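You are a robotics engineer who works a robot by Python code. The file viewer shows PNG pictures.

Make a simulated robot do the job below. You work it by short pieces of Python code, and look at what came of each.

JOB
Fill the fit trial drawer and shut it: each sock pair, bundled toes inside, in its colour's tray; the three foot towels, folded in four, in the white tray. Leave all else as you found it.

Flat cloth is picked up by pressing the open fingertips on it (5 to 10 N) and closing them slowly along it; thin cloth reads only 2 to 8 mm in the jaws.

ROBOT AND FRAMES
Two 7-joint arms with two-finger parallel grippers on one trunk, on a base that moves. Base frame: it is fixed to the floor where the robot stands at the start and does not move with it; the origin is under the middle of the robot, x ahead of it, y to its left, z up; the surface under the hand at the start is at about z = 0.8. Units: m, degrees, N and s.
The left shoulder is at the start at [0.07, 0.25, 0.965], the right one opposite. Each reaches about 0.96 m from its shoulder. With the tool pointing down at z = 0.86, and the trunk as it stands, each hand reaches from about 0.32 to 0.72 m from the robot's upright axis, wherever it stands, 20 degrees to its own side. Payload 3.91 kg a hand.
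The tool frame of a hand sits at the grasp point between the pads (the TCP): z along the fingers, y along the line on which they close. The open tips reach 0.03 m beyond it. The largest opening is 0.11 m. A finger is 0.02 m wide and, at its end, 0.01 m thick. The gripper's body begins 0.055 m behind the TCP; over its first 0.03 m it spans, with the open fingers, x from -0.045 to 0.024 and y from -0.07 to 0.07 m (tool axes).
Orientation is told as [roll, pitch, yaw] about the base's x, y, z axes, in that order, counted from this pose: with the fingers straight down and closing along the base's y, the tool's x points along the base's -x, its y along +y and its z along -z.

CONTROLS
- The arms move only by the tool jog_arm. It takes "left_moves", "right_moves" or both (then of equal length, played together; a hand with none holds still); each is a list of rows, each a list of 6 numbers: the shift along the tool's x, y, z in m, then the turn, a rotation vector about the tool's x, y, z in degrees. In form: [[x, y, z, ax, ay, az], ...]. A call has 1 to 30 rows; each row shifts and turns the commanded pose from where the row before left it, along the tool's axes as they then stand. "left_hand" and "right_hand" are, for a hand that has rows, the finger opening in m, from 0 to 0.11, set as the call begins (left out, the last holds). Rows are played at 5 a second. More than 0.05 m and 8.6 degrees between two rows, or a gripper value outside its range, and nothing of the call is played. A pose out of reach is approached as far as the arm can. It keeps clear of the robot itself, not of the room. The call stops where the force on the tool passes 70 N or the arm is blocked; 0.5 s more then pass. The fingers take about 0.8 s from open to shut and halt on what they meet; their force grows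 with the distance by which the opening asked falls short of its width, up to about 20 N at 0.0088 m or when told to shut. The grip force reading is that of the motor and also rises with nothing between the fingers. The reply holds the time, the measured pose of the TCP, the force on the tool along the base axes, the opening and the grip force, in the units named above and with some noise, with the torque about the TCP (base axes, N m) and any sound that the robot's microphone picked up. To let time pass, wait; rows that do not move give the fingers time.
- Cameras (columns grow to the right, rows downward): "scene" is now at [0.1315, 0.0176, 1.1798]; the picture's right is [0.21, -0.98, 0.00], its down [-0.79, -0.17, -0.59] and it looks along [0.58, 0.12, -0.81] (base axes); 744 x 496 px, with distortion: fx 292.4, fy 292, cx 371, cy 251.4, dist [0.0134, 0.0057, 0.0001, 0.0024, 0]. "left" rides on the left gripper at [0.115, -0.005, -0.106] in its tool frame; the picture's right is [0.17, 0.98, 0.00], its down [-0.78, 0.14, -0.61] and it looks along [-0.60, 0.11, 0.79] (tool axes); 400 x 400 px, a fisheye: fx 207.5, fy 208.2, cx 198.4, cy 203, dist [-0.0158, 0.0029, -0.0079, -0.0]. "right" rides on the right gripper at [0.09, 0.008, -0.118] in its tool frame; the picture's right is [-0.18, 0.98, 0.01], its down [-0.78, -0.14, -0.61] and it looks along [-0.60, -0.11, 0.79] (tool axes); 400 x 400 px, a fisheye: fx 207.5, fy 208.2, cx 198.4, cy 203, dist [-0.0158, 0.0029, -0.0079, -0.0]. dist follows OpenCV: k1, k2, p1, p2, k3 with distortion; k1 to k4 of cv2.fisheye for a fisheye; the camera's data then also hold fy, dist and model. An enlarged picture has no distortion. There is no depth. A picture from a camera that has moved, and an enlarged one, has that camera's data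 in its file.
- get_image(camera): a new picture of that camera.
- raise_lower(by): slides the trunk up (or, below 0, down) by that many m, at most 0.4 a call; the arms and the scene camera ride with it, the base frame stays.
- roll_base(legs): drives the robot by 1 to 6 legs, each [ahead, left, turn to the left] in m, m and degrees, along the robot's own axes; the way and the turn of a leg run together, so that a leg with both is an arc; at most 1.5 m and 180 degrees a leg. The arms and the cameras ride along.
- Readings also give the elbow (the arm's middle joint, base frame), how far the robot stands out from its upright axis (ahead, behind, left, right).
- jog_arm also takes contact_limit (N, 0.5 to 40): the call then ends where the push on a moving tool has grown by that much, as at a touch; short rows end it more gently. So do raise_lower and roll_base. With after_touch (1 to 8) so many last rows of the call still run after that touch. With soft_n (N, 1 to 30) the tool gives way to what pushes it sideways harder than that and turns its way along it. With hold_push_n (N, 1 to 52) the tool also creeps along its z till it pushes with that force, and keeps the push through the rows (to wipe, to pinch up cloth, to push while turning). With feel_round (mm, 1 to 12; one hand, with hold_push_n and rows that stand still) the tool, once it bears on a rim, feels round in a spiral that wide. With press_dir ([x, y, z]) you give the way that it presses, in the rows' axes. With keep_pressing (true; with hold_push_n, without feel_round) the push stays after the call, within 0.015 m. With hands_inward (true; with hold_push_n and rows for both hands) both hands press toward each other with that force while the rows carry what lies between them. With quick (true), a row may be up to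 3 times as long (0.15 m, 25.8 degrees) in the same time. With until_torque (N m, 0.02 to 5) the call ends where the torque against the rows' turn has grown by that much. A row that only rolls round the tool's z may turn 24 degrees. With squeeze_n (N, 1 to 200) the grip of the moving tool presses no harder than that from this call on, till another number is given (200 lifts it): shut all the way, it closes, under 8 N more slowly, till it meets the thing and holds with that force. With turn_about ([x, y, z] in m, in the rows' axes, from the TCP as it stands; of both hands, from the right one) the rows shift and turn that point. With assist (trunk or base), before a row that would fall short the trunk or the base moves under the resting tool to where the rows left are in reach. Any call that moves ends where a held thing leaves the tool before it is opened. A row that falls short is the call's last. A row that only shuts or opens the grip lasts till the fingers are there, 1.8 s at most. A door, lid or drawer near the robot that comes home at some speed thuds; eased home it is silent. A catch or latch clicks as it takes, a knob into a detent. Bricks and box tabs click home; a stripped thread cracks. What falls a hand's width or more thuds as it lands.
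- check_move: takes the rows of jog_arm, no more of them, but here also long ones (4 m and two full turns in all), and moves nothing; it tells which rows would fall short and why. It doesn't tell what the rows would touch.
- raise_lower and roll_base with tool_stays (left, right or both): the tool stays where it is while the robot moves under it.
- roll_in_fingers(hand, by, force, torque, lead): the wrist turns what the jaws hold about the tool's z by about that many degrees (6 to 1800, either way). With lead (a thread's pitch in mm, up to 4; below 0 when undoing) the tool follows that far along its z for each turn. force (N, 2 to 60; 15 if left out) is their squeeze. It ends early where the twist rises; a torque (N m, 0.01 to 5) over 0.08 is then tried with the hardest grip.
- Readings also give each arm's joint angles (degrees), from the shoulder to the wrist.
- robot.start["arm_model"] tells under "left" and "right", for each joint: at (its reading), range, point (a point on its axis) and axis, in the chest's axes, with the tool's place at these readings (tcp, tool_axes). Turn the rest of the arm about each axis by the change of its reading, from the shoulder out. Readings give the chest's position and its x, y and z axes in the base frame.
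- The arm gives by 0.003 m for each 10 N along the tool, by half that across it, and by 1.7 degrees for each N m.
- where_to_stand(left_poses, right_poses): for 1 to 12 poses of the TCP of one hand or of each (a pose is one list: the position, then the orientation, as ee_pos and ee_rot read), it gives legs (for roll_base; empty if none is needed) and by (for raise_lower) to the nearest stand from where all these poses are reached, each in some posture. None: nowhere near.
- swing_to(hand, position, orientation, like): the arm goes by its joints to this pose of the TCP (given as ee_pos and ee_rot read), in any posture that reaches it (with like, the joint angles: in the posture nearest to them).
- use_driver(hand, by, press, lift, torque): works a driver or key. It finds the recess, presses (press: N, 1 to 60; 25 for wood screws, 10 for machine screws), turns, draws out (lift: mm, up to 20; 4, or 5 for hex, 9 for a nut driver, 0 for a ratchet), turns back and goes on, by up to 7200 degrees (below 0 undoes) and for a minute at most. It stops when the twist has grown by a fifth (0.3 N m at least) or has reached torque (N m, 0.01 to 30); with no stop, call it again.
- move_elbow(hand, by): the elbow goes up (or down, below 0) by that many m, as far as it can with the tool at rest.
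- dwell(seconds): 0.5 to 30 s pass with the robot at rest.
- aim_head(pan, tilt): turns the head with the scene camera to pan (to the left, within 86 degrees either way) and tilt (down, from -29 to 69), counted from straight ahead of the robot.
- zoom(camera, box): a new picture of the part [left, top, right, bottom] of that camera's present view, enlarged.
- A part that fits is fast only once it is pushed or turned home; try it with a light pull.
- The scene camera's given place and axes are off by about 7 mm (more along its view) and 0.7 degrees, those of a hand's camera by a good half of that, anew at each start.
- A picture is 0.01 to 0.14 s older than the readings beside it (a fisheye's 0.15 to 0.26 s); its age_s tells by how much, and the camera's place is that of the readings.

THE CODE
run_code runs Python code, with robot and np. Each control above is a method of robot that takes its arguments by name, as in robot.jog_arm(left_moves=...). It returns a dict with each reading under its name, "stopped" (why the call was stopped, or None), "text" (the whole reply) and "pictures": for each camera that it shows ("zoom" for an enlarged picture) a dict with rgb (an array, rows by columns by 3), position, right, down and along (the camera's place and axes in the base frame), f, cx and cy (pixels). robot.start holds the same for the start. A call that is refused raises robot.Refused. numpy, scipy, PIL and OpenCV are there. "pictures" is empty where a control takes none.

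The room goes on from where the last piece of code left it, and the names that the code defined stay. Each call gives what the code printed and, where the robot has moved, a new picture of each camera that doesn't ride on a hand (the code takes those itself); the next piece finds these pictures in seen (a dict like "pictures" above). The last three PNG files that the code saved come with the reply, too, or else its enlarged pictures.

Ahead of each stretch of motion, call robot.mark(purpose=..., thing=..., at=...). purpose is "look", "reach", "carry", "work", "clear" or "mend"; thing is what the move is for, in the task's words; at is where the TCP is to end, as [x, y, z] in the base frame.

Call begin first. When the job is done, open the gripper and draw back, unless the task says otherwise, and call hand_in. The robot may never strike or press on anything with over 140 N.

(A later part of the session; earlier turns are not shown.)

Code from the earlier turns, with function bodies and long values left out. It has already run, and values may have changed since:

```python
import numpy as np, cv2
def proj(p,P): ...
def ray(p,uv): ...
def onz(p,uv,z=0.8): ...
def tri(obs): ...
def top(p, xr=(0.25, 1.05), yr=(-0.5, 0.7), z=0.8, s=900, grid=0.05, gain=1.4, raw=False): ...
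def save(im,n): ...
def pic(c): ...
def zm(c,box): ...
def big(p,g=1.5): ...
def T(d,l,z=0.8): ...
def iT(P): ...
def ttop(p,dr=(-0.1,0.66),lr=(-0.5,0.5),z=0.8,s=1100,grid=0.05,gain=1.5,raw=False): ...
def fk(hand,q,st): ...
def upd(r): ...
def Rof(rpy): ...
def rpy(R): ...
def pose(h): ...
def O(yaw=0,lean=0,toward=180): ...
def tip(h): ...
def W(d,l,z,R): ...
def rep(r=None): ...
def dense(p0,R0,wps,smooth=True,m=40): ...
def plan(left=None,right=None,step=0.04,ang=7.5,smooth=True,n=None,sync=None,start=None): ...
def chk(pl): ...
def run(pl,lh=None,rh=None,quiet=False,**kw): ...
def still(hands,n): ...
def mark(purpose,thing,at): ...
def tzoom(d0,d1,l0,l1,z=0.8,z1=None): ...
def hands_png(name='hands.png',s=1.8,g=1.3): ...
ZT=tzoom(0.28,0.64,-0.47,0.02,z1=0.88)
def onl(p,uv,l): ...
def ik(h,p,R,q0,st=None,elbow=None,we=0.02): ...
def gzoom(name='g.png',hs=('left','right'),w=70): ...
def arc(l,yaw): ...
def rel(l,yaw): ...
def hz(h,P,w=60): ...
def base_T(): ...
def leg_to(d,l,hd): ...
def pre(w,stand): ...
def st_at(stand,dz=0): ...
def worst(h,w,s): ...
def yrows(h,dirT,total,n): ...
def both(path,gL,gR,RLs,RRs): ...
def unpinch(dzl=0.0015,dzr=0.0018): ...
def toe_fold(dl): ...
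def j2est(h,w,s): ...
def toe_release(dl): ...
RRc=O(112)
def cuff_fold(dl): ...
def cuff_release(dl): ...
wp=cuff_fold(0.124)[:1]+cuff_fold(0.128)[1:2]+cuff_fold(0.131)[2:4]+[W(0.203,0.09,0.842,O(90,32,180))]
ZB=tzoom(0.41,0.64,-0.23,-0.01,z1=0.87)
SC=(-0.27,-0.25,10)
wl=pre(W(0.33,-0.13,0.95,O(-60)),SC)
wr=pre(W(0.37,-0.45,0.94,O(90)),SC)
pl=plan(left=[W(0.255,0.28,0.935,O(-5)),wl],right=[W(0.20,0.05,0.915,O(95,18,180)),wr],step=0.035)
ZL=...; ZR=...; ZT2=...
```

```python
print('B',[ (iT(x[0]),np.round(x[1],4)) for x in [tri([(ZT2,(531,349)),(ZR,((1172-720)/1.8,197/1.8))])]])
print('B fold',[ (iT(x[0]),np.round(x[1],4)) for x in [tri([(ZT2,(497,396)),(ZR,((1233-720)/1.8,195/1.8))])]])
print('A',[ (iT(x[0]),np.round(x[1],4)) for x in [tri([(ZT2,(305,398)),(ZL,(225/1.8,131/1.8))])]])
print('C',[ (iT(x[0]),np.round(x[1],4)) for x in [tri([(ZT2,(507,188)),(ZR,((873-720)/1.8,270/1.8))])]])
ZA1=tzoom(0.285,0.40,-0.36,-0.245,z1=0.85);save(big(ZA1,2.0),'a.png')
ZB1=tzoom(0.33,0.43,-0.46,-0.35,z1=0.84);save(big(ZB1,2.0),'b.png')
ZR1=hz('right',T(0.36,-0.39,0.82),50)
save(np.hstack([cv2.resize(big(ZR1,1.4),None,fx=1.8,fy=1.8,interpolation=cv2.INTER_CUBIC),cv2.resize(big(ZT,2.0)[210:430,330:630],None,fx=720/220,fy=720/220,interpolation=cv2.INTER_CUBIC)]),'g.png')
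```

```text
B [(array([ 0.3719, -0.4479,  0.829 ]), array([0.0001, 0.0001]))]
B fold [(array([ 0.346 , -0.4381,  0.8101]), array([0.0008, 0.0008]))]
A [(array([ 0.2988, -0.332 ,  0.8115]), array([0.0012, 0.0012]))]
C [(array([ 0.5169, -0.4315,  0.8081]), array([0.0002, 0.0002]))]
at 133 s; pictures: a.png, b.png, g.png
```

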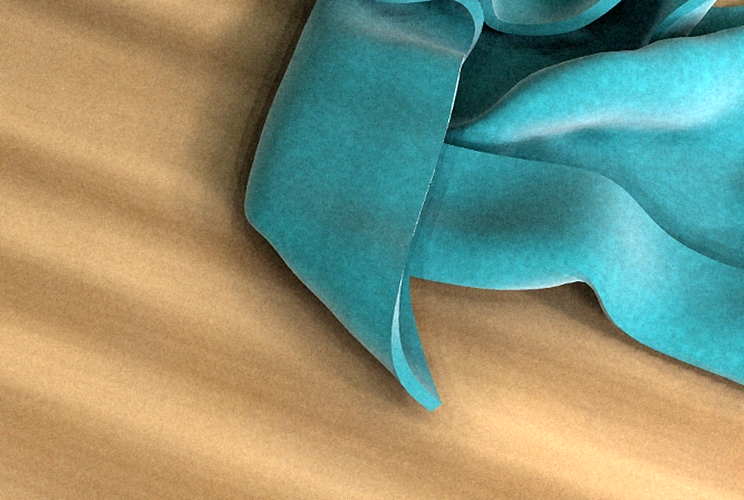

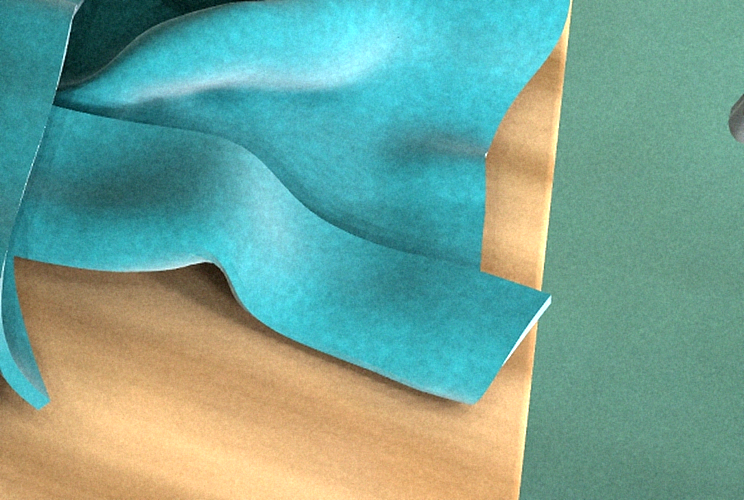

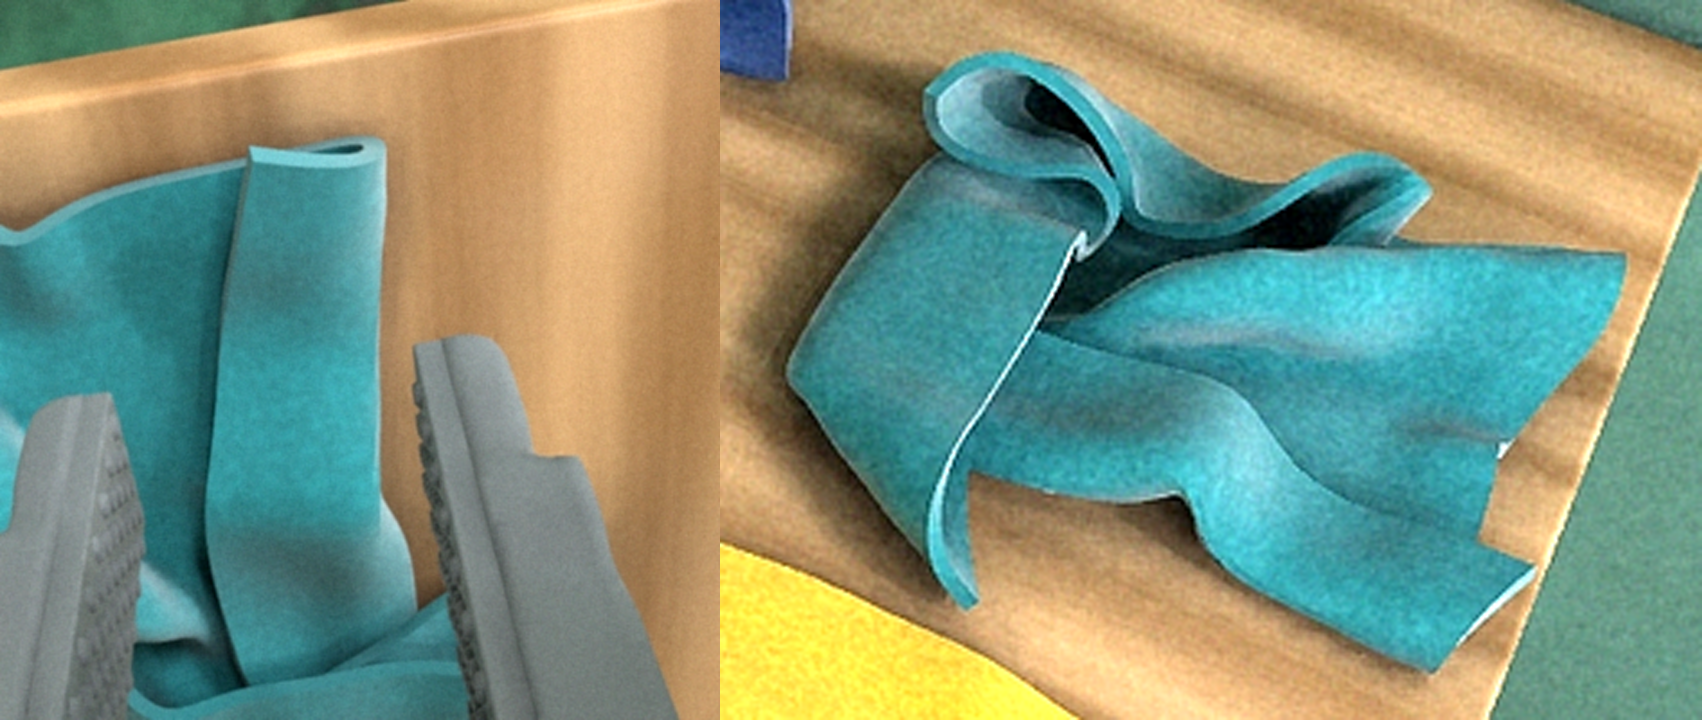

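```python
RB=O(90,40,0)
mark('reach','teal foot towel, corner',W(0.346,-0.44,0.826,RB)[0])
pl=plan(right=[W(0.378,-0.443,0.875,O(90,33,0)),W(0.376,-0.44,0.845,RB),W(0.373,-0.44,0.828,RB)],step=0.025,ang=7)
if chk(pl):
    r=run(pl,rh=0.035,squeeze_n=200)
    gzoom(hs=('right',),w=55)
    ZB1=tzoom(0.32,0.43,-0.47,-0.36,z1=0.85);save(big(ZB1,2.0),'b.png')
```

```text
check 8 rows: every row is in reach
left tip [ 0.3289 -0.1297  0.9493] rpyT [  0.4   0.1 -59.8] gap 0.0348 gf 0.0 F [-0.1, 0.4, 0.0] elb [0.1107 0.1738 1.1751] q [79.7, 17.3, -86.1, 86.1, 79.5, -90.0, -1.5]
right tip [ 0.3739 -0.4398  0.8285] rpyT [40.2 -0.1 89.8] gap 0.0354 gf 0.0 F [0.1, 0.6, 0.1] elb [ 0.1943 -0.6052  1.103 ] q [66.2, 29.8, -80.7, 50.1, 96.3, -109.2, -58.4]
t 136.0 base [-0.2751 -0.2495] 10.1 chest z 1.2429
  > right joints allow a turn about the tool's z of: [230.0, -110.0]
at 136 s; pictures: scene, g.png, b.png
```

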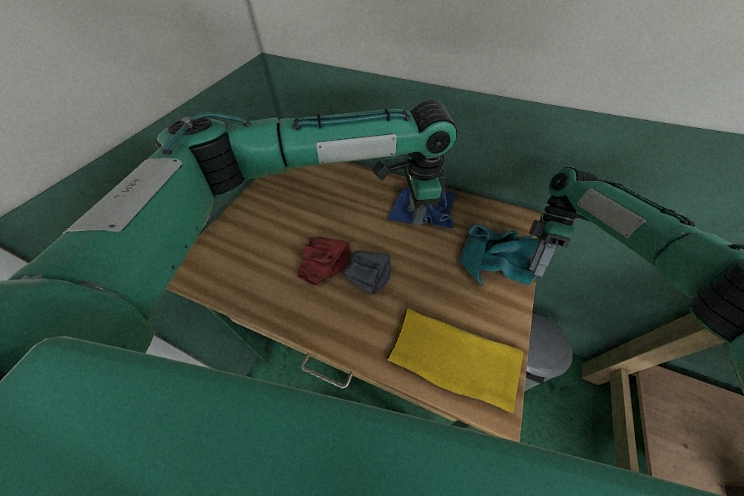

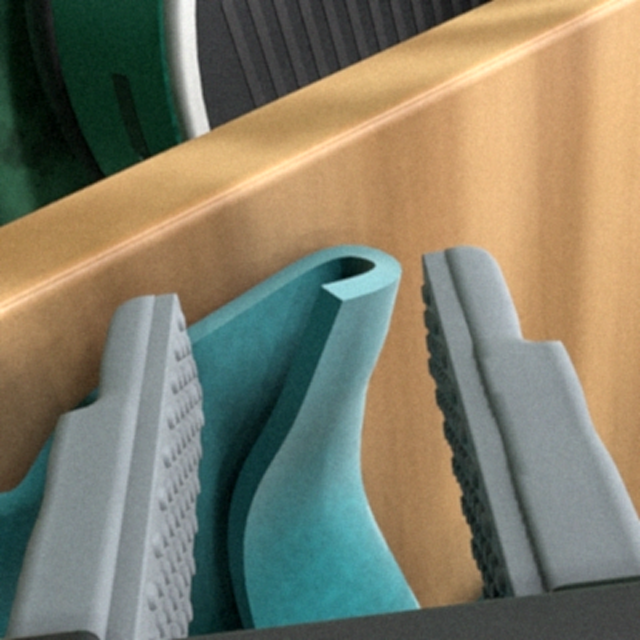

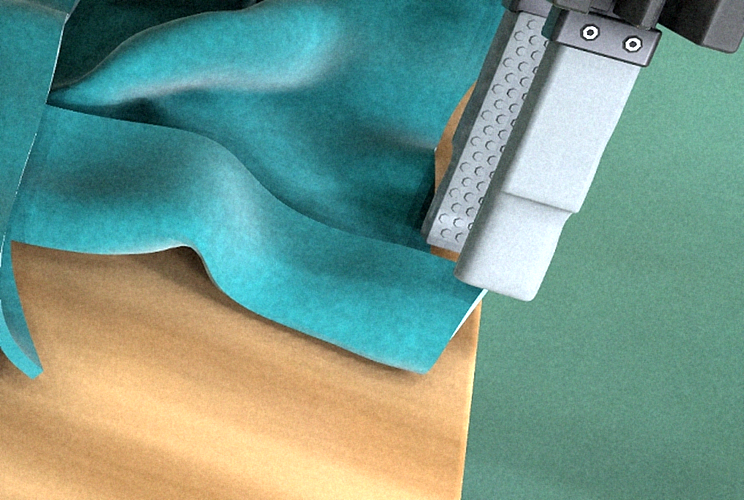

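```python
q=pic('right');c=proj(q,tip('right'))[0];Zr=zm('right',[c[0]-55,c[1]-55,c[0]+55,c[1]+55])
def t2(obs):
    X,res=tri(obs);return iT(X),np.round(res,4)
print('finger lower, right corner',t2([(Zr,(178/1.6,294/1.6)),(ZB1,(463,251))]))
print('finger upper, right corner',t2([(Zr,(423/1.6,254/1.6)),(ZB1,(497,288))]))
print('corner top',t2([(Zr,(345/1.6,300/1.6)),(ZB1,(487,289))]))
print('corner top by two hand views',t2([(Zr,(345/1.6,300/1.6)),(ZR1,(247/1.8,163/1.8)),(ZT2,(531,349))]))
print('fold',t2([(Zr,(400/1.6,262/1.6)),(ZB1,(428,372))]))
p_,R_=pose('right');print('model tips',iT([p_+R_@np.array([0.01,s*0.0177,0.03]) for s in(-1,1)]),proj(Zr,[p_+R_@np.array([0.01,s*0.0177,0.03]) for s in(-1,1)])*1.6)
```

```text
finger lower, right corner (array([ 0.3885, -0.447 ,  0.8141]), array([0.0033, 0.0033]))
finger upper, right corner (array([ 0.3596, -0.4479,  0.8383]), array([0.0025, 0.0025]))
corner top (array([ 0.3672, -0.4454,  0.83  ]), array([0.0012, 0.0012]))
corner top by two hand views (array([ 0.3708, -0.4467,  0.8324]), array([0.0009, 0.0016, 0.0012]))
fold (array([ 0.3419, -0.4364,  0.8162]), array([0.0014, 0.0014]))
model tips [[ 0.3874 -0.4498  0.817 ]
 [ 0.3603 -0.4497  0.8399]] [[187.72773489 301.22282158]
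 [422.56772036 263.91358494]]
at 136 s; pictures: 292_zoom.png
```

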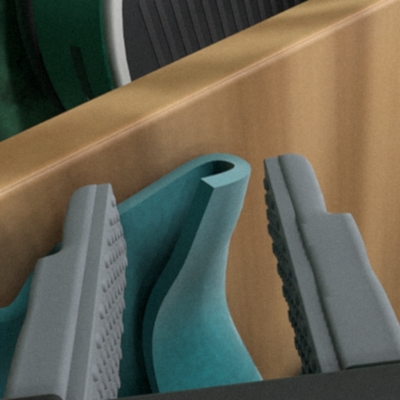

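```python
r=run(plan(right=[W(0.344,-0.437,0.828,RB)],step=0.012),quiet=True)
r=run(still(['right'],2),rh=0.0,squeeze_n=16)
gzoom(hs=('right',),w=55)
ZB1=tzoom(0.30,0.43,-0.47,-0.34,z1=0.85);save(big(ZB1,2.0),'b.png')
```

```text
left tip [ 0.329  -0.1299  0.9493] rpyT [  0.4   0.1 -59.8] gap 0.0348 gf 0.1 F [0.0, 0.9, 0.0] elb [0.1107 0.1738 1.1751] q [79.7, 17.3, -86.1, 86.0, 79.5, -90.0, -1.5]
right tip [ 0.3436 -0.4374  0.8274] rpyT [39.9 -0.  90.3] gap 0.0029 gf 17.0 F [0.0, 0.4, 0.1] elb [ 0.1817 -0.6336  1.0972] q [64.1, 34.0, -79.6, 60.3, 96.8, -107.9, -52.9]
t 138.7 base [-0.2751 -0.2495] 10.1 chest z 1.2429
  > right joints allow a turn about the tool's z of: [220.0, -110.0]
at 139 s; pictures: scene, g.png, b.png
```

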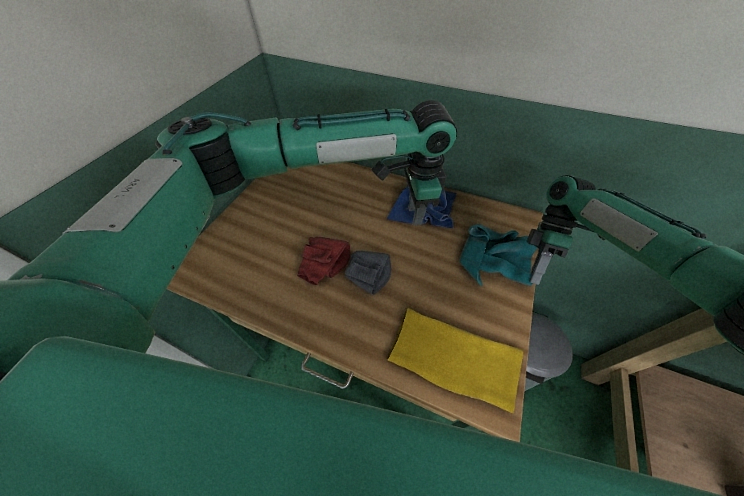

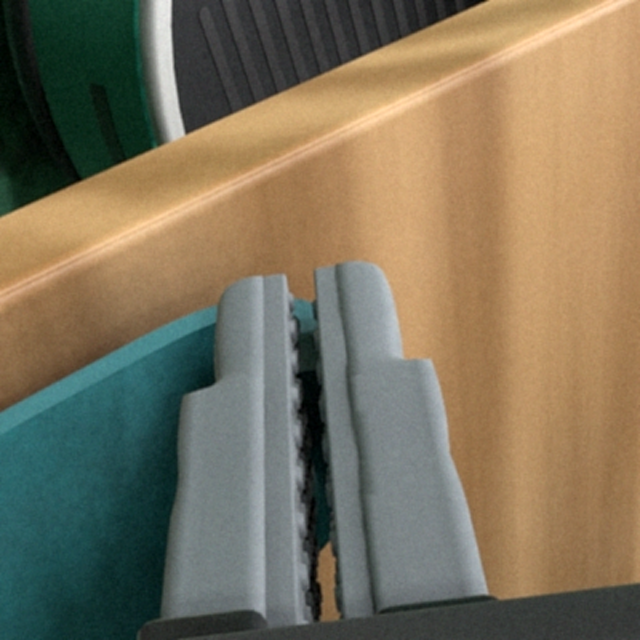

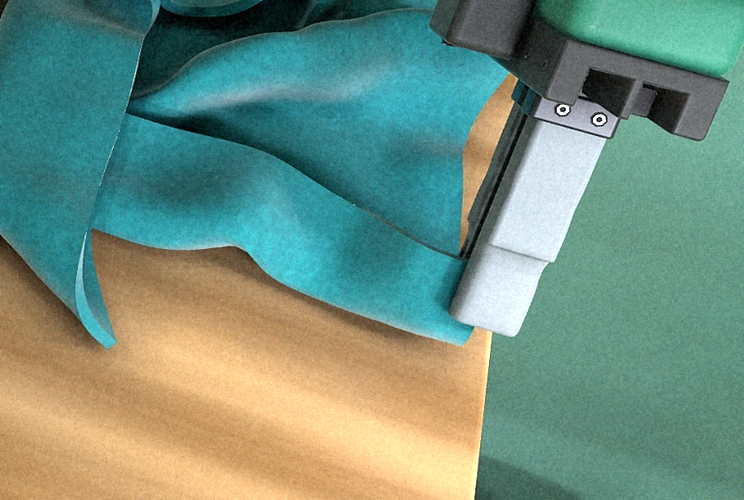

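```python
mark('work','teal foot towel, spread',T(0.30,-0.39,1.23))
pl=plan(right=[W(0.34,-0.432,0.87,O(90,30,0)),W(0.325,-0.41,1.0,O(90,10,0)),W(0.30,-0.39,1.20,O(90))],step=0.028)
if chk(pl):
    r=run(pl)
    ZH=tzoom(0.2,0.4,-0.5,-0.26,z=0.8,z1=1.2);save(big(ZH,1.7),'a.png')
    L,R=hands_png()
```

```text
check 15 rows: every row is in reach
left tip [ 0.3289 -0.13    0.9493] rpyT [  0.4   0.1 -59.8] gap 0.0348 gf 0.1 F [0.4, 0.6, -0.5] elb [0.1106 0.1735 1.176 ] q [79.7, 17.3, -86.2, 86.0, 79.6, -89.9, -1.5]
right tip [ 0.299  -0.3891  1.2003] rpyT [ 0.2  0.2 89.7] gap 0.0026 gf 17.1 F [0.2, 0.7, -0.5] elb [ 0.1546 -0.7173  1.3248] q [106.4, 48.2, -83.8, 105.8, 105.9, -104.7, -19.4]
t 142.5 base [-0.2751 -0.2495] 10.1 chest z 1.2434
  > right joints allow a turn about the tool's z of: [200.0, -150.0]
at 145 s; pictures: scene, a.png, hands.png
```

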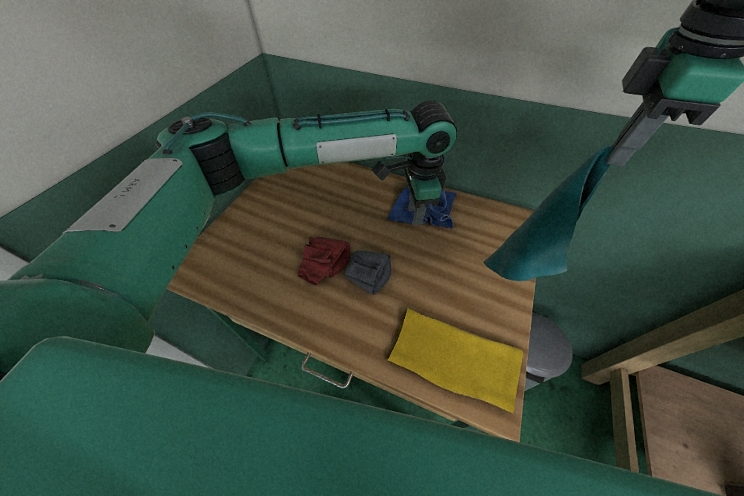

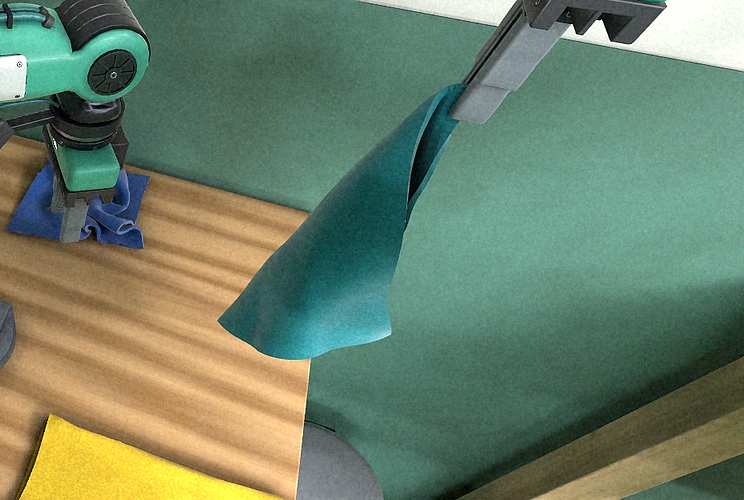

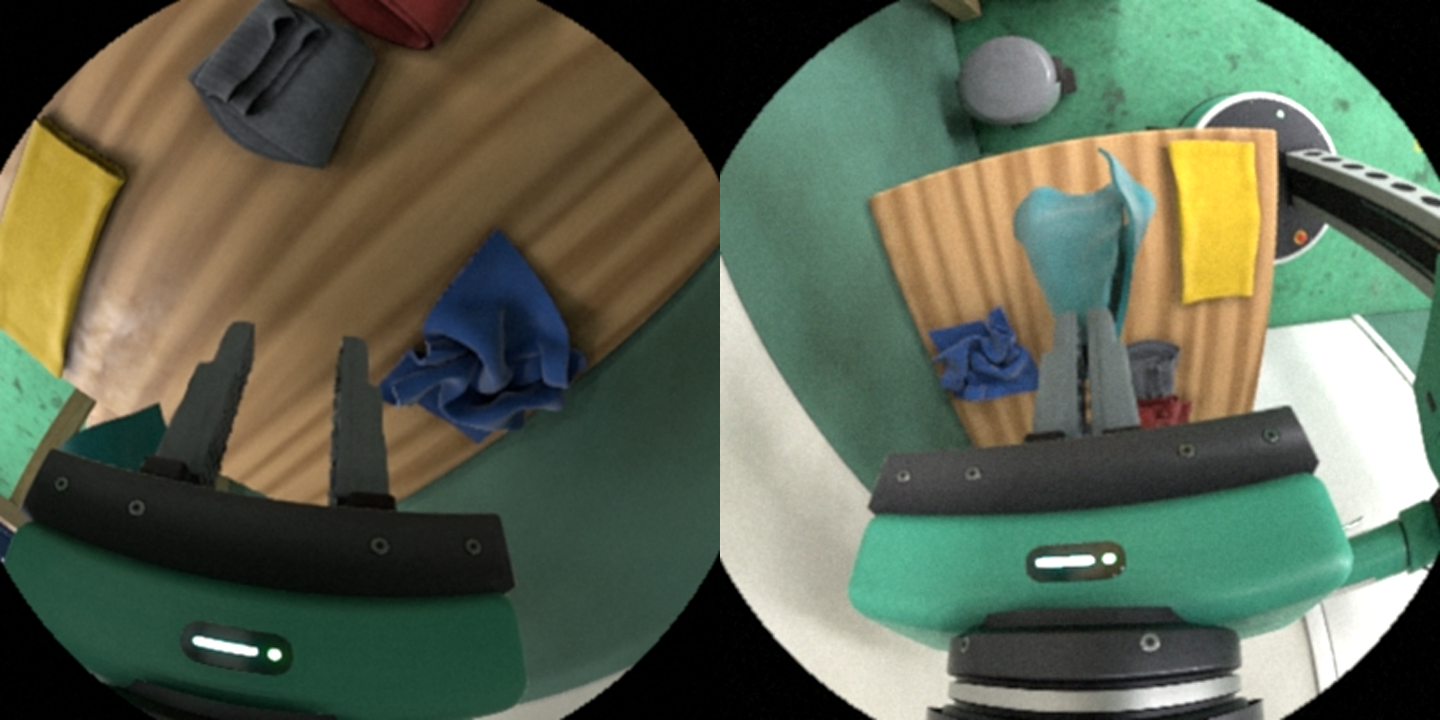

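```python
ZR=hz('right',T(0.28,-0.40,0.98),70)
save(cv2.resize(big(ZR,1.2),None,fx=2,fy=2,interpolation=cv2.INTER_CUBIC),'g.png')
print('A',t2([(ZH,(391,334)),(R,((1100-720)/1.8,150/1.8))]))
print('D',t2([(ZH,(219,320)),(L,(160/1.8,403/1.8))]))
ZH2=tzoom(0.22,0.36,-0.48,-0.3,z=0.88,z1=1.1);save(big(ZH2,2.0),'a.png')
```

```text
A (array([ 0.272 , -0.4493,  0.995 ]), array([0., 0.]))
D (array([ 0.3018, -0.3144,  0.8784]), array([0.0184, 0.0184]))
at 150 s; pictures: g.png, a.png
```

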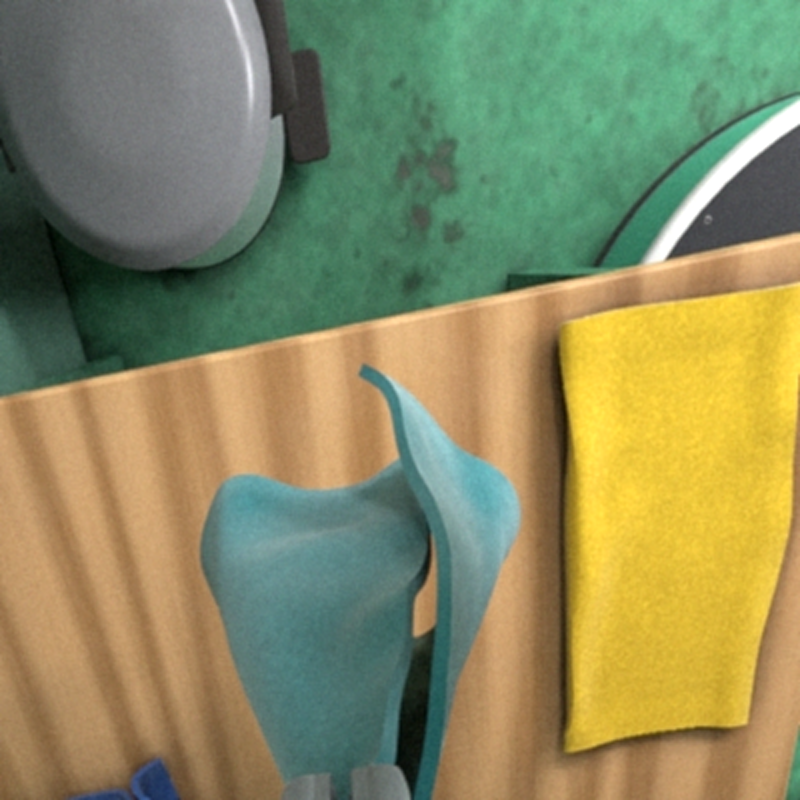

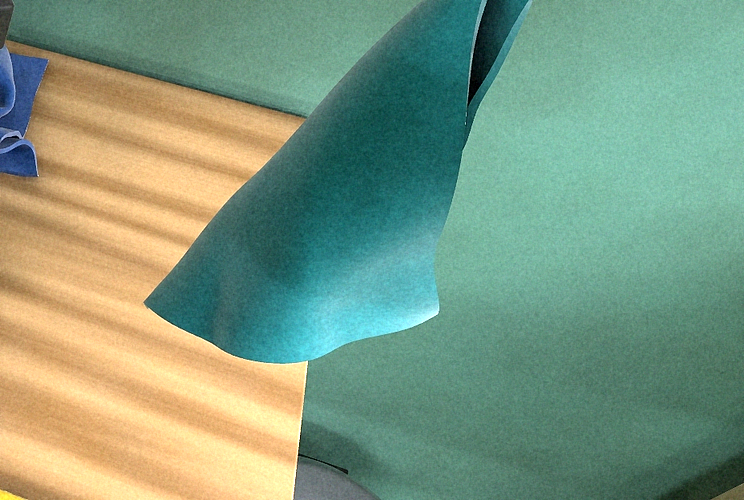

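```python
RA=O(-5,55,175)
mark('reach','teal foot towel, second corner',T(0.27,-0.24,1.01))
pl=plan(left=[W(0.25,-0.13,0.985,O(-35,25,160)),W(0.20,-0.22,1.04,RA)],right=[W(0.315,-0.36,1.2,O(30)),W(0.335,-0.30,1.2,O(-30))],step=0.03,ang=6)
if chk(pl):
    r=run(pl,lh=0.04)
    r=upd(robot.dwell(seconds=1.0))
    ZH=tzoom(0.22,0.42,-0.4,-0.18,z=0.85,z1=1.2);save(big(ZH,1.7),'a.png')
    L,R=hands_png()
```

```text
check 21 rows: every row is in reach
left tip [ 0.1996 -0.2196  1.0404] rpyT [ -0.1 -54.9  -4.8] gap 0.0397 gf 0.0 F [0.4, 0.1, 0.4] elb [0.0981 0.1508 1.098 ] q [68.2, 14.3, -87.6, 132.7, 15.4, -105.8, 86.4]
right tip [ 0.3345 -0.2986  1.2006] rpyT [  0.3  -0.2 -29.6] gap 0.0026 gf 16.9 F [-0.2, 0.3, -0.3] elb [ 0.1888 -0.6385  1.3679] q [111.6, 35.0, -93.2, 94.7, 108.1, -97.3, 100.1]
t 155.5 base [-0.2751 -0.2494] 10.1 chest z 1.2433
  > left joints allow a turn about the tool's z of: [220.0, -150.0]
  > right joints allow a turn about the tool's z of: [90.0, -270.0]
at 160 s; pictures: scene, a.png, hands.png
```

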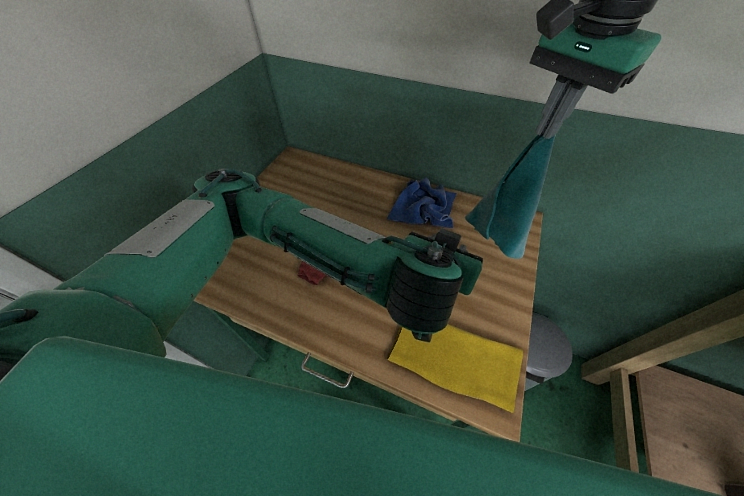

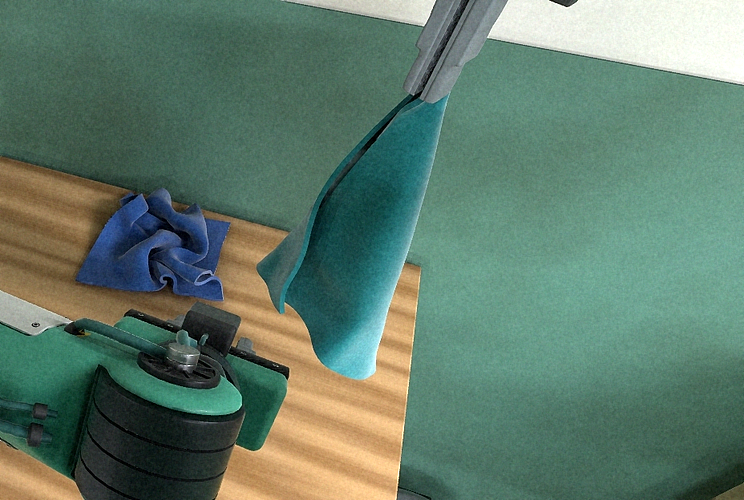

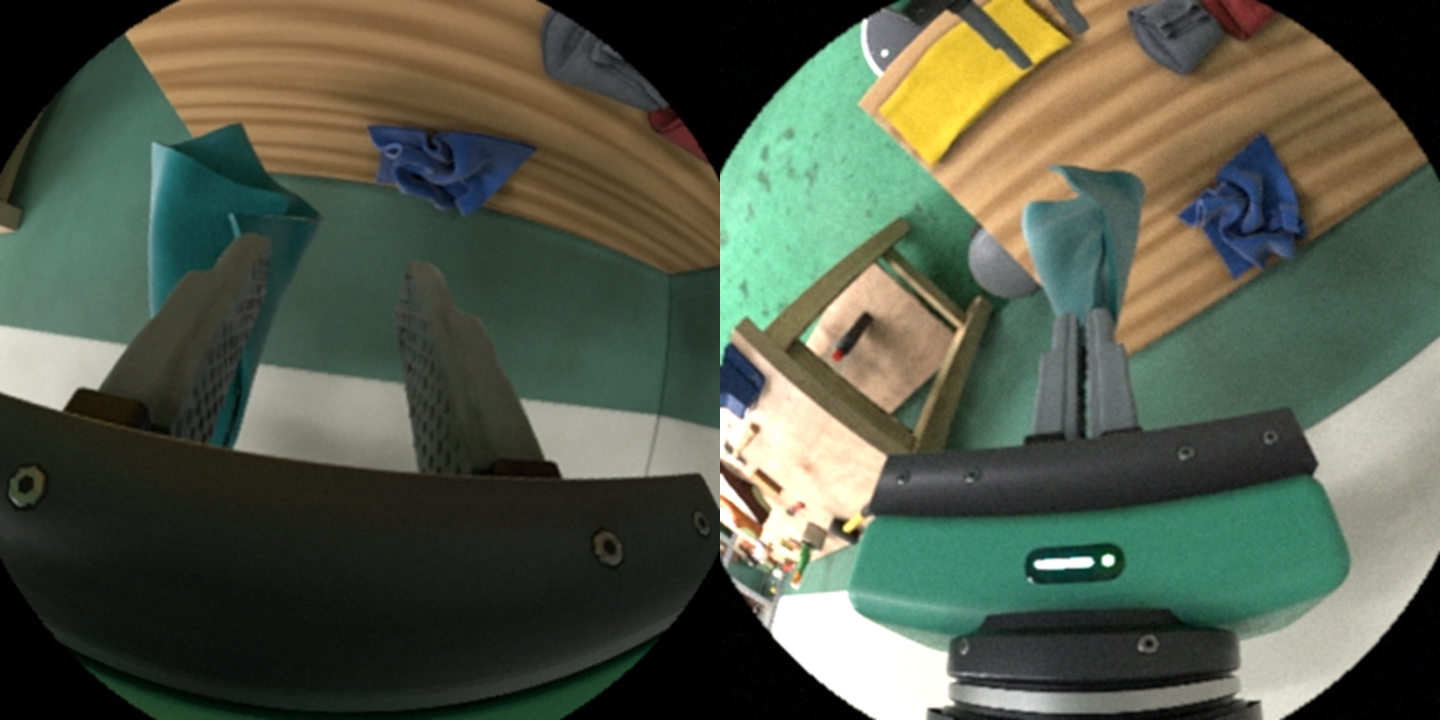

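```python
print('A',t2([(ZH,(281,312)),(R,((1051-720)/1.8,168/1.8)),(L,(231/1.8,213/1.8))]))
print('bulge',t2([(ZH,(258,267)),(R,((1143-720)/1.8,180/1.8)),(L,(320/1.8,219/1.8))]))
A0=tri([(ZH,(281,312)),(R,((1051-720)/1.8,168/1.8)),(L,(231/1.8,213/1.8))])[0]
ZL=hz('left',A0,45);ZR=hz('right',A0,45)
save(np.hstack([cv2.resize(big(z,g),None,fx=1.8,fy=1.8,interpolation=cv2.INTER_CUBIC) for z,g in((ZL,2.0),(ZR,1.2))]),'g.png')
a=iT(A0);ZH2=tzoom(a[0]-0.04,a[0]+0.07,a[1]-0.05,a[1]+0.05,z=a[2]-0.05,z1=a[2]+0.08);save(big(ZH2,2.0),'a.png')
save(ttop(ZR,dr=(a[0]-0.05,a[0]+0.12),lr=(a[1]-0.1,a[1]+0.07),z=a[2],s=4000,grid=0.02,gain=1.2),'b.png')
```

```text
A (array([ 0.2823, -0.2828,  0.9967]), array([0.0152, 0.0064, 0.0098]))
bulge (array([ 0.352 , -0.2394,  0.972 ]), array([0.0102, 0.0097, 0.0109]))
at 162 s; pictures: g.png, a.png, b.png
```

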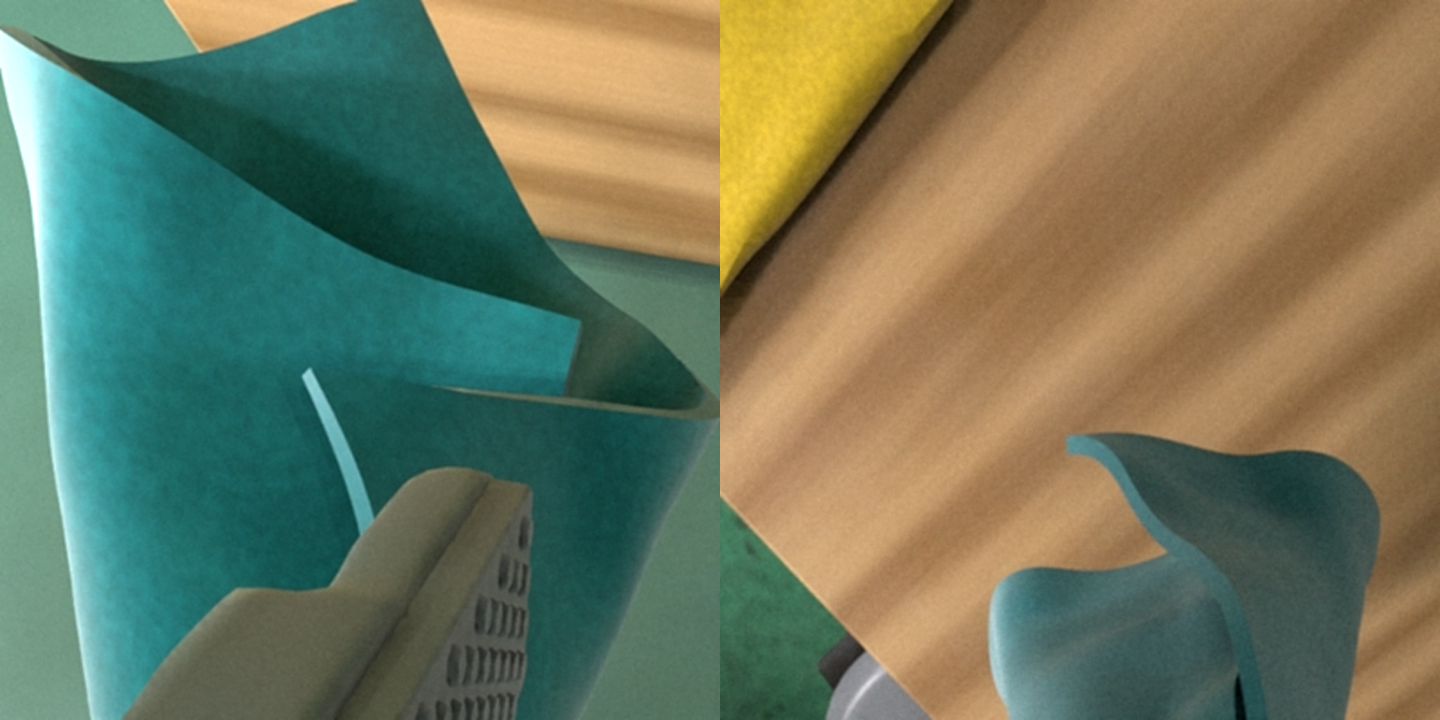

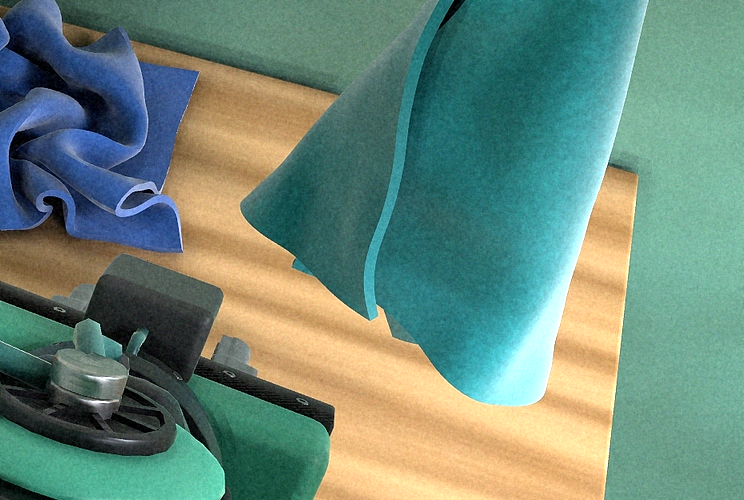

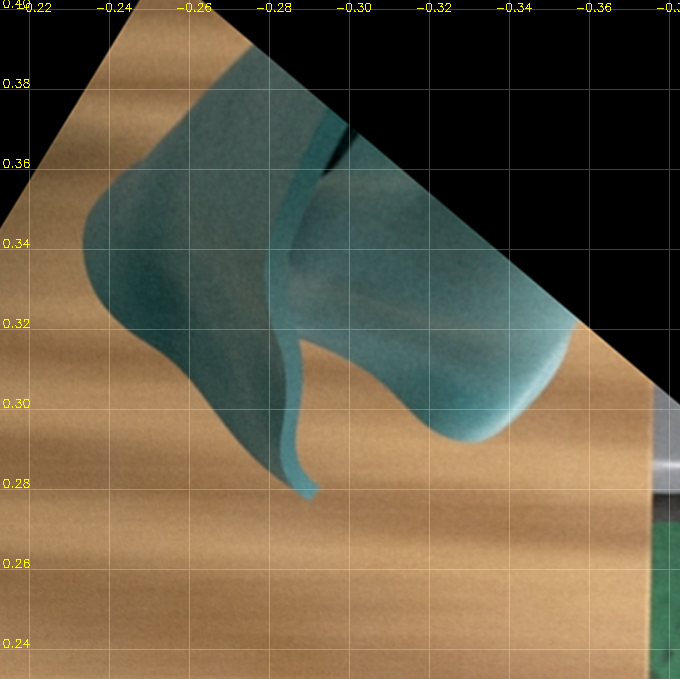

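```python
import time
def tealmask(im):
    h=cv2.cvtColor(im,cv2.COLOR_RGB2HSV).astype(int)
    return (h[...,0]>84)&(h[...,0]<102)&(h[...,1]>60)
ims=[]
c=proj(R,A0)[0]
for i in range(8):
    rr=robot.zoom(camera='right',box=[int(c[0]-30),int(c[1]-30),int(c[0]+30),int(c[1]+30)]);z=rr['pictures']['zoom']
    ims.append(cv2.resize(z['rgb'],(250,250)));print(rr.get('t'),end=' ')
save(np.vstack([np.hstack(ims[:4]),np.hstack(ims[4:])]),'a.png')
ZL=hz('left',A0,45);ZR=hz('right',A0,45);ZH2=tzoom(a[0]-0.04,a[0]+0.07,a[1]-0.05,a[1]+0.05,z=a[2]-0.05,z1=a[2]+0.08)
save(np.hstack([cv2.resize(big(z,g),None,fx=1.8,fy=1.8,interpolation=cv2.INTER_CUBIC) for z,g in((ZL,2.0),(ZR,1.2))]),'g.png');save(big(ZH2,2.0),'b.png')
```

```text
None None None None None None None None
at 162 s; pictures: a.png, g.png, b.png
```

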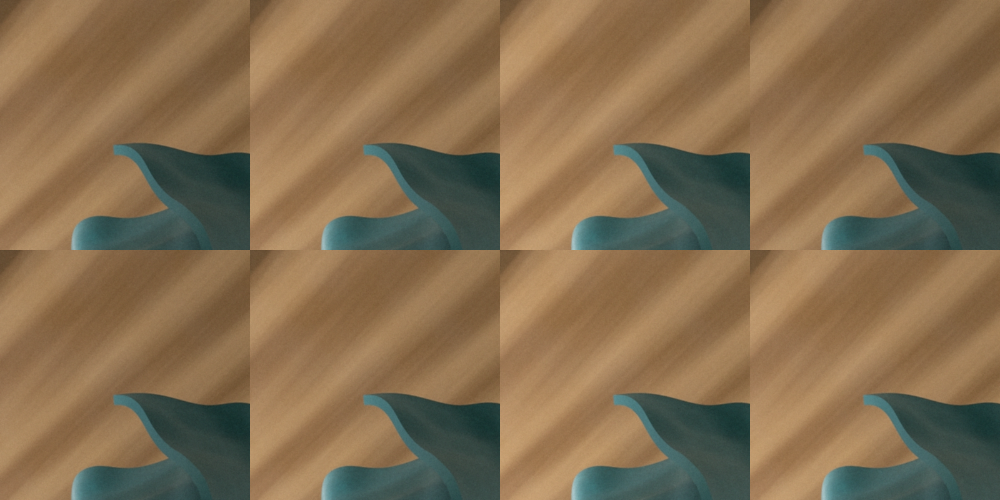

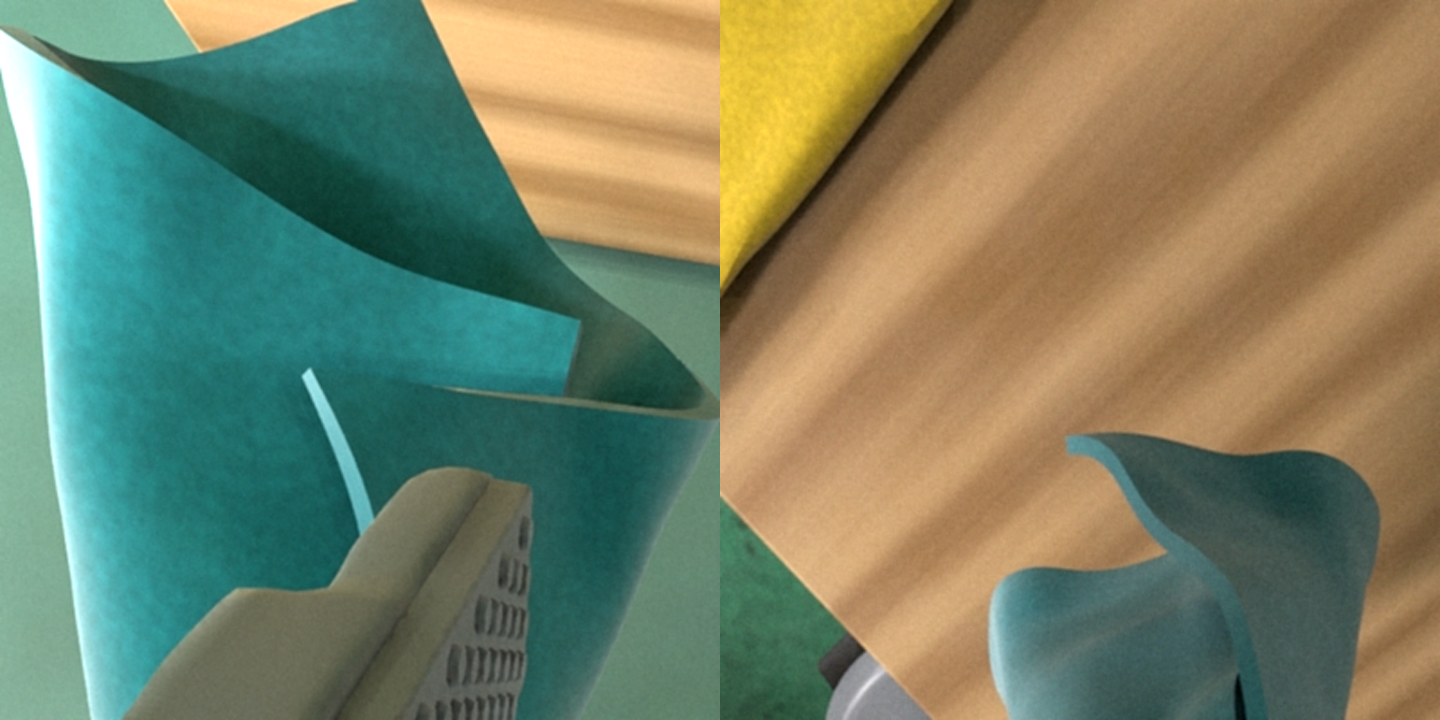

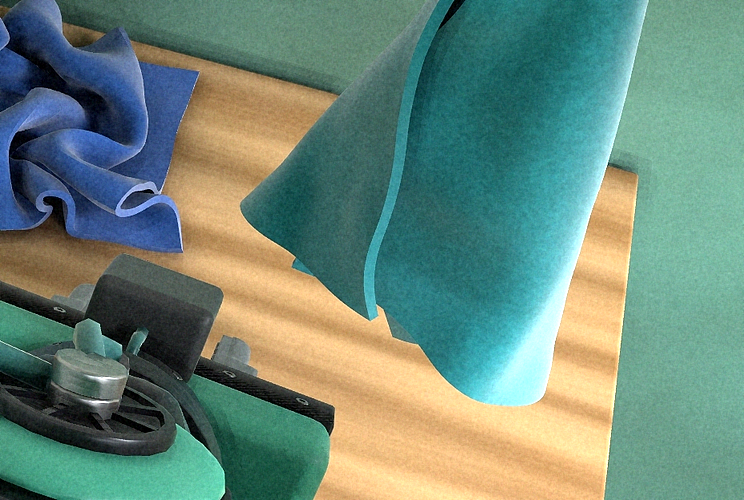

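```python
oA=[(ZL,(307/1.8,371/1.8)),(ZR,((1069-720)/1.8,443/1.8)),(ZH2,(373,318))]
print(t2(oA),t2(oA[:2]),t2(oA[1:]),t2([oA[0],oA[2]]))
def curve3(p1,pts1,p2,pts2):
    """match points of a curve in view 1 against a polyline in view 2"""
    pts2=np.array(pts2,float);dn=np.concatenate([np.linspace(pts2[i],pts2[i+1],30) for i in range(len(pts2)-1)])
    out=[]
    for uv in pts1:
        best=min((tri([(p1,uv),(p2,w)]) for w in dn),key=lambda x:x[1][0]);out.append(np.r_[iT(best[0]),best[1][0]])
    return np.round(out,4)
e1=[((x-720)/1.8,y/1.8) for x,y in[(1100,434),(1150,439),(1200,450),(1260,453),(1330,453)]]
print('A-D edge',curve3(ZR,e1,ZL,[(x/1.8,y/1.8) for x,y in[(307,371),(360,377),(440,388),(540,401),(640,411),(715,412)]]))
e2=[((x-720)/1.8,y/1.8) for x,y in[(1105,455),(1130,490),(1165,540),(1215,580)]]
print('A-B edge',curve3(ZR,e2,ZH2,[(373,318),(369,280),(377,245),(393,205),(401,150),(413,70),(440,10)]))
```

```text
(array([ 0.2789, -0.2954,  0.994 ]), array([0.0063, 0.0045, 0.0032])) (array([ 0.2776, -0.2959,  0.9921]), array([0.0051, 0.0051])) (array([ 0.279 , -0.2922,  0.9982]), array([0.0019, 0.0019])) (array([ 0.2812, -0.2985,  0.9927]), array([0.0043, 0.0043]))
A-D edge [[ 2.836e-01 -2.835e-01  9.890e-01  1.000e-04]
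 [ 2.940e-01 -2.737e-01  9.848e-01  1.000e-04]
 [ 3.059e-01 -2.649e-01  9.800e-01  1.000e-04]
 [ 3.186e-01 -2.523e-01  9.742e-01  0.000e+00]
 [ 3.329e-01 -2.391e-01  9.672e-01  2.700e-03]]
A-B edge [[ 2.7950e-01 -2.7180e-01  1.1032e+00  0.0000e+00]
 [ 2.8480e-01 -2.6930e-01  1.1251e+00  0.0000e+00]
 [ 3.0120e-01 -2.7490e-01  1.0850e+00  0.0000e+00]
 [ 3.1360e-01 -2.7220e-01  1.0894e+00  1.1000e-03]]
at 162 s; pictures: none, as the robot has not moved
```

```python
RA=O(12,50,192)
pl=plan(left=[W(0.232,-0.278,1.03,O(6,52,186)),W(0.268,-0.292,1.012,RA)],step=0.022,ang=6)
if chk(plan(left=[W(0.232,-0.278,1.03,O(6,52,186)),W(0.268,-0.292,1.012,RA),W(0.299,-0.284,0.992,RA)],step=0.022,ang=6)):
    r=run(pl)
    A0=T(0.279,-0.295,0.994)
    ZL=hz('left',A0,55);ZR=hz('right',A0,40)
    save(np.hstack([cv2.resize(big(z,g),None,fx=1.8,fy=1.8,interpolation=cv2.INTER_CUBIC) for z,g in((ZL,2.0),(ZR,1.2))]),'g.png')
```

```text
check 9 rows: every row is in reach
left tip [ 0.2687 -0.2923  1.0123] rpyT [  0.2 -50.2  11.8] gap 0.0397 gf 0.1 F [-0.1, -0.4, 0.1] elb [0.1174 0.0348 1.081 ] q [65.6, -2.5, -84.6, 107.2, 15.9, -111.9, 91.3]
right tip [ 0.3347 -0.299   1.2003] rpyT [  0.3  -0.1 -30. ] gap 0.0026 gf 16.9 F [0.1, 0.0, -0.5] elb [ 0.189  -0.6384  1.3681] q [111.6, 34.9, -93.2, 94.7, 108.1, -97.3, 100.5]
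t 164.0 base [-0.2751 -0.2494] 10.1 chest z 1.2433
  > left joints allow a turn about the tool's z of: [260.0, -120.0]
at 166 s; pictures: scene, g.png
```

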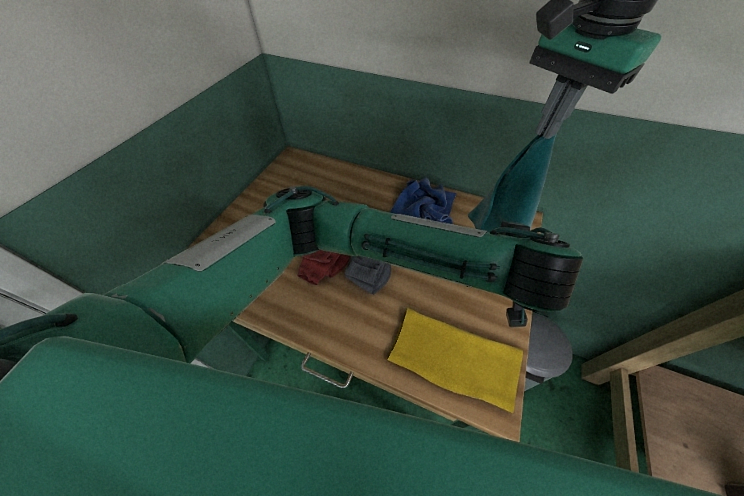

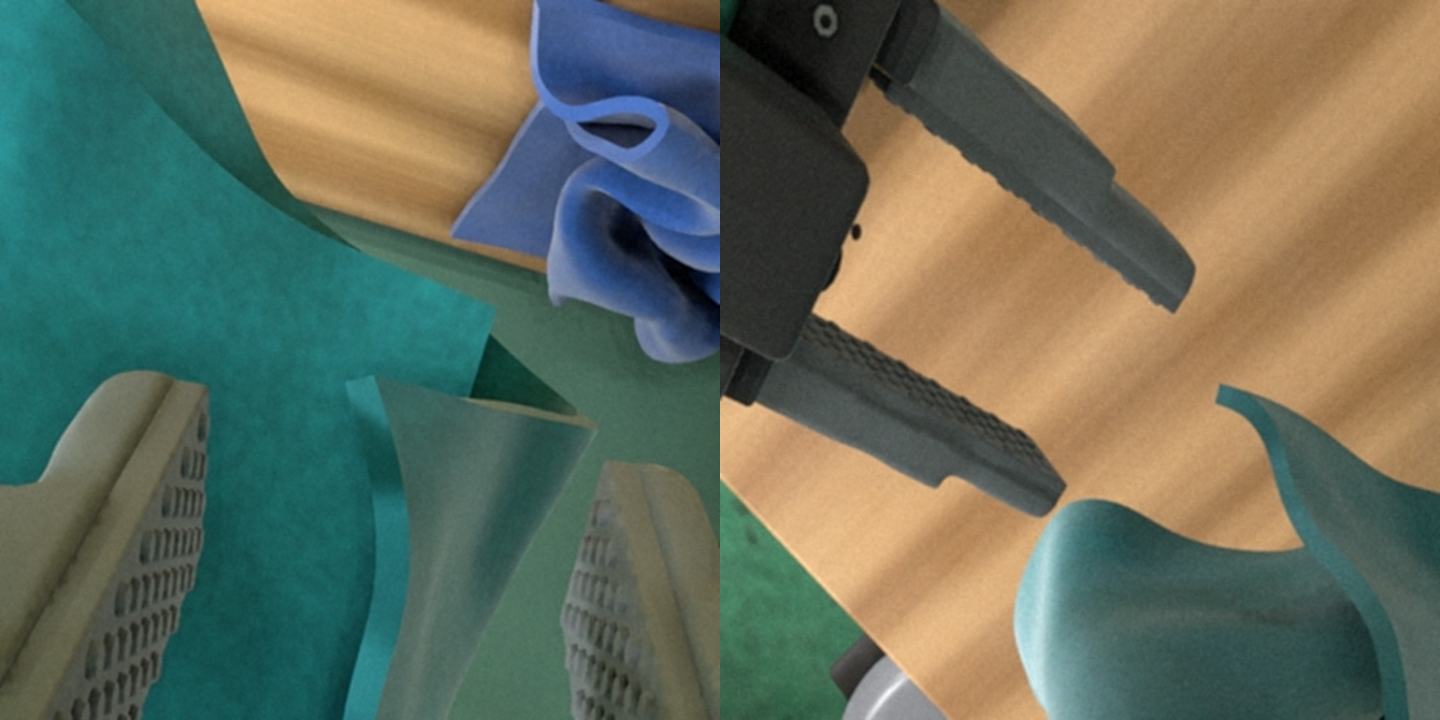

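```python
Ac,res=tri([(ZL,(360/1.8,379/1.8)),(ZR,((1218-720)/1.8,395/1.8))])
Fr,res2=tri([(ZL,(208/1.8,385/1.8)),(ZR,((1030-720)/1.8,432/1.8))])
p_,R_=pose('left')
print('corner in tool',np.round(R_.T@(Ac-p_),4),res,'finger lower tip corner in tool',np.round(R_.T@(Fr-p_),4),res2)
print(proj(ZL,[p_+R_@np.array([0.01,s*0.02,0.03]) for s in(-1,1)])*1.8)
print(proj(ZR,[p_+R_@np.array([x,s*0.02,0.03]) for s in(-1,1) for x in(-0.01,0.01)])*1.8+[720,0])
```

```text
corner in tool [0.0048 0.0037 0.0704] [np.float64(0.012156299997584708), np.float64(0.012156299997584712)] finger lower tip corner in tool [ 0.0134 -0.02    0.0351] [np.float64(0.003653782680065967), np.float64(0.0036537826800659007)]
[[232.79104441 433.95083717]
 [597.17801442 500.32219019]]
[[1049.44981952  493.87390525]
 [1011.03703564  444.0594828 ]
 [1150.68121337  331.09498295]
 [1106.96876808  282.08164361]]
at 166 s; pictures: none, as the robot has not moved
```

```python
ZL=hz('left',A0,55);ZR=hz('right',A0,40)
save(np.hstack([cv2.resize(big(z,g),None,fx=1.8,fy=1.8,interpolation=cv2.INTER_CUBIC) for z,g in((ZL,2.0),(ZR,1.2))]),'g.png')
```

```text
at 168 s; pictures: g.png
```

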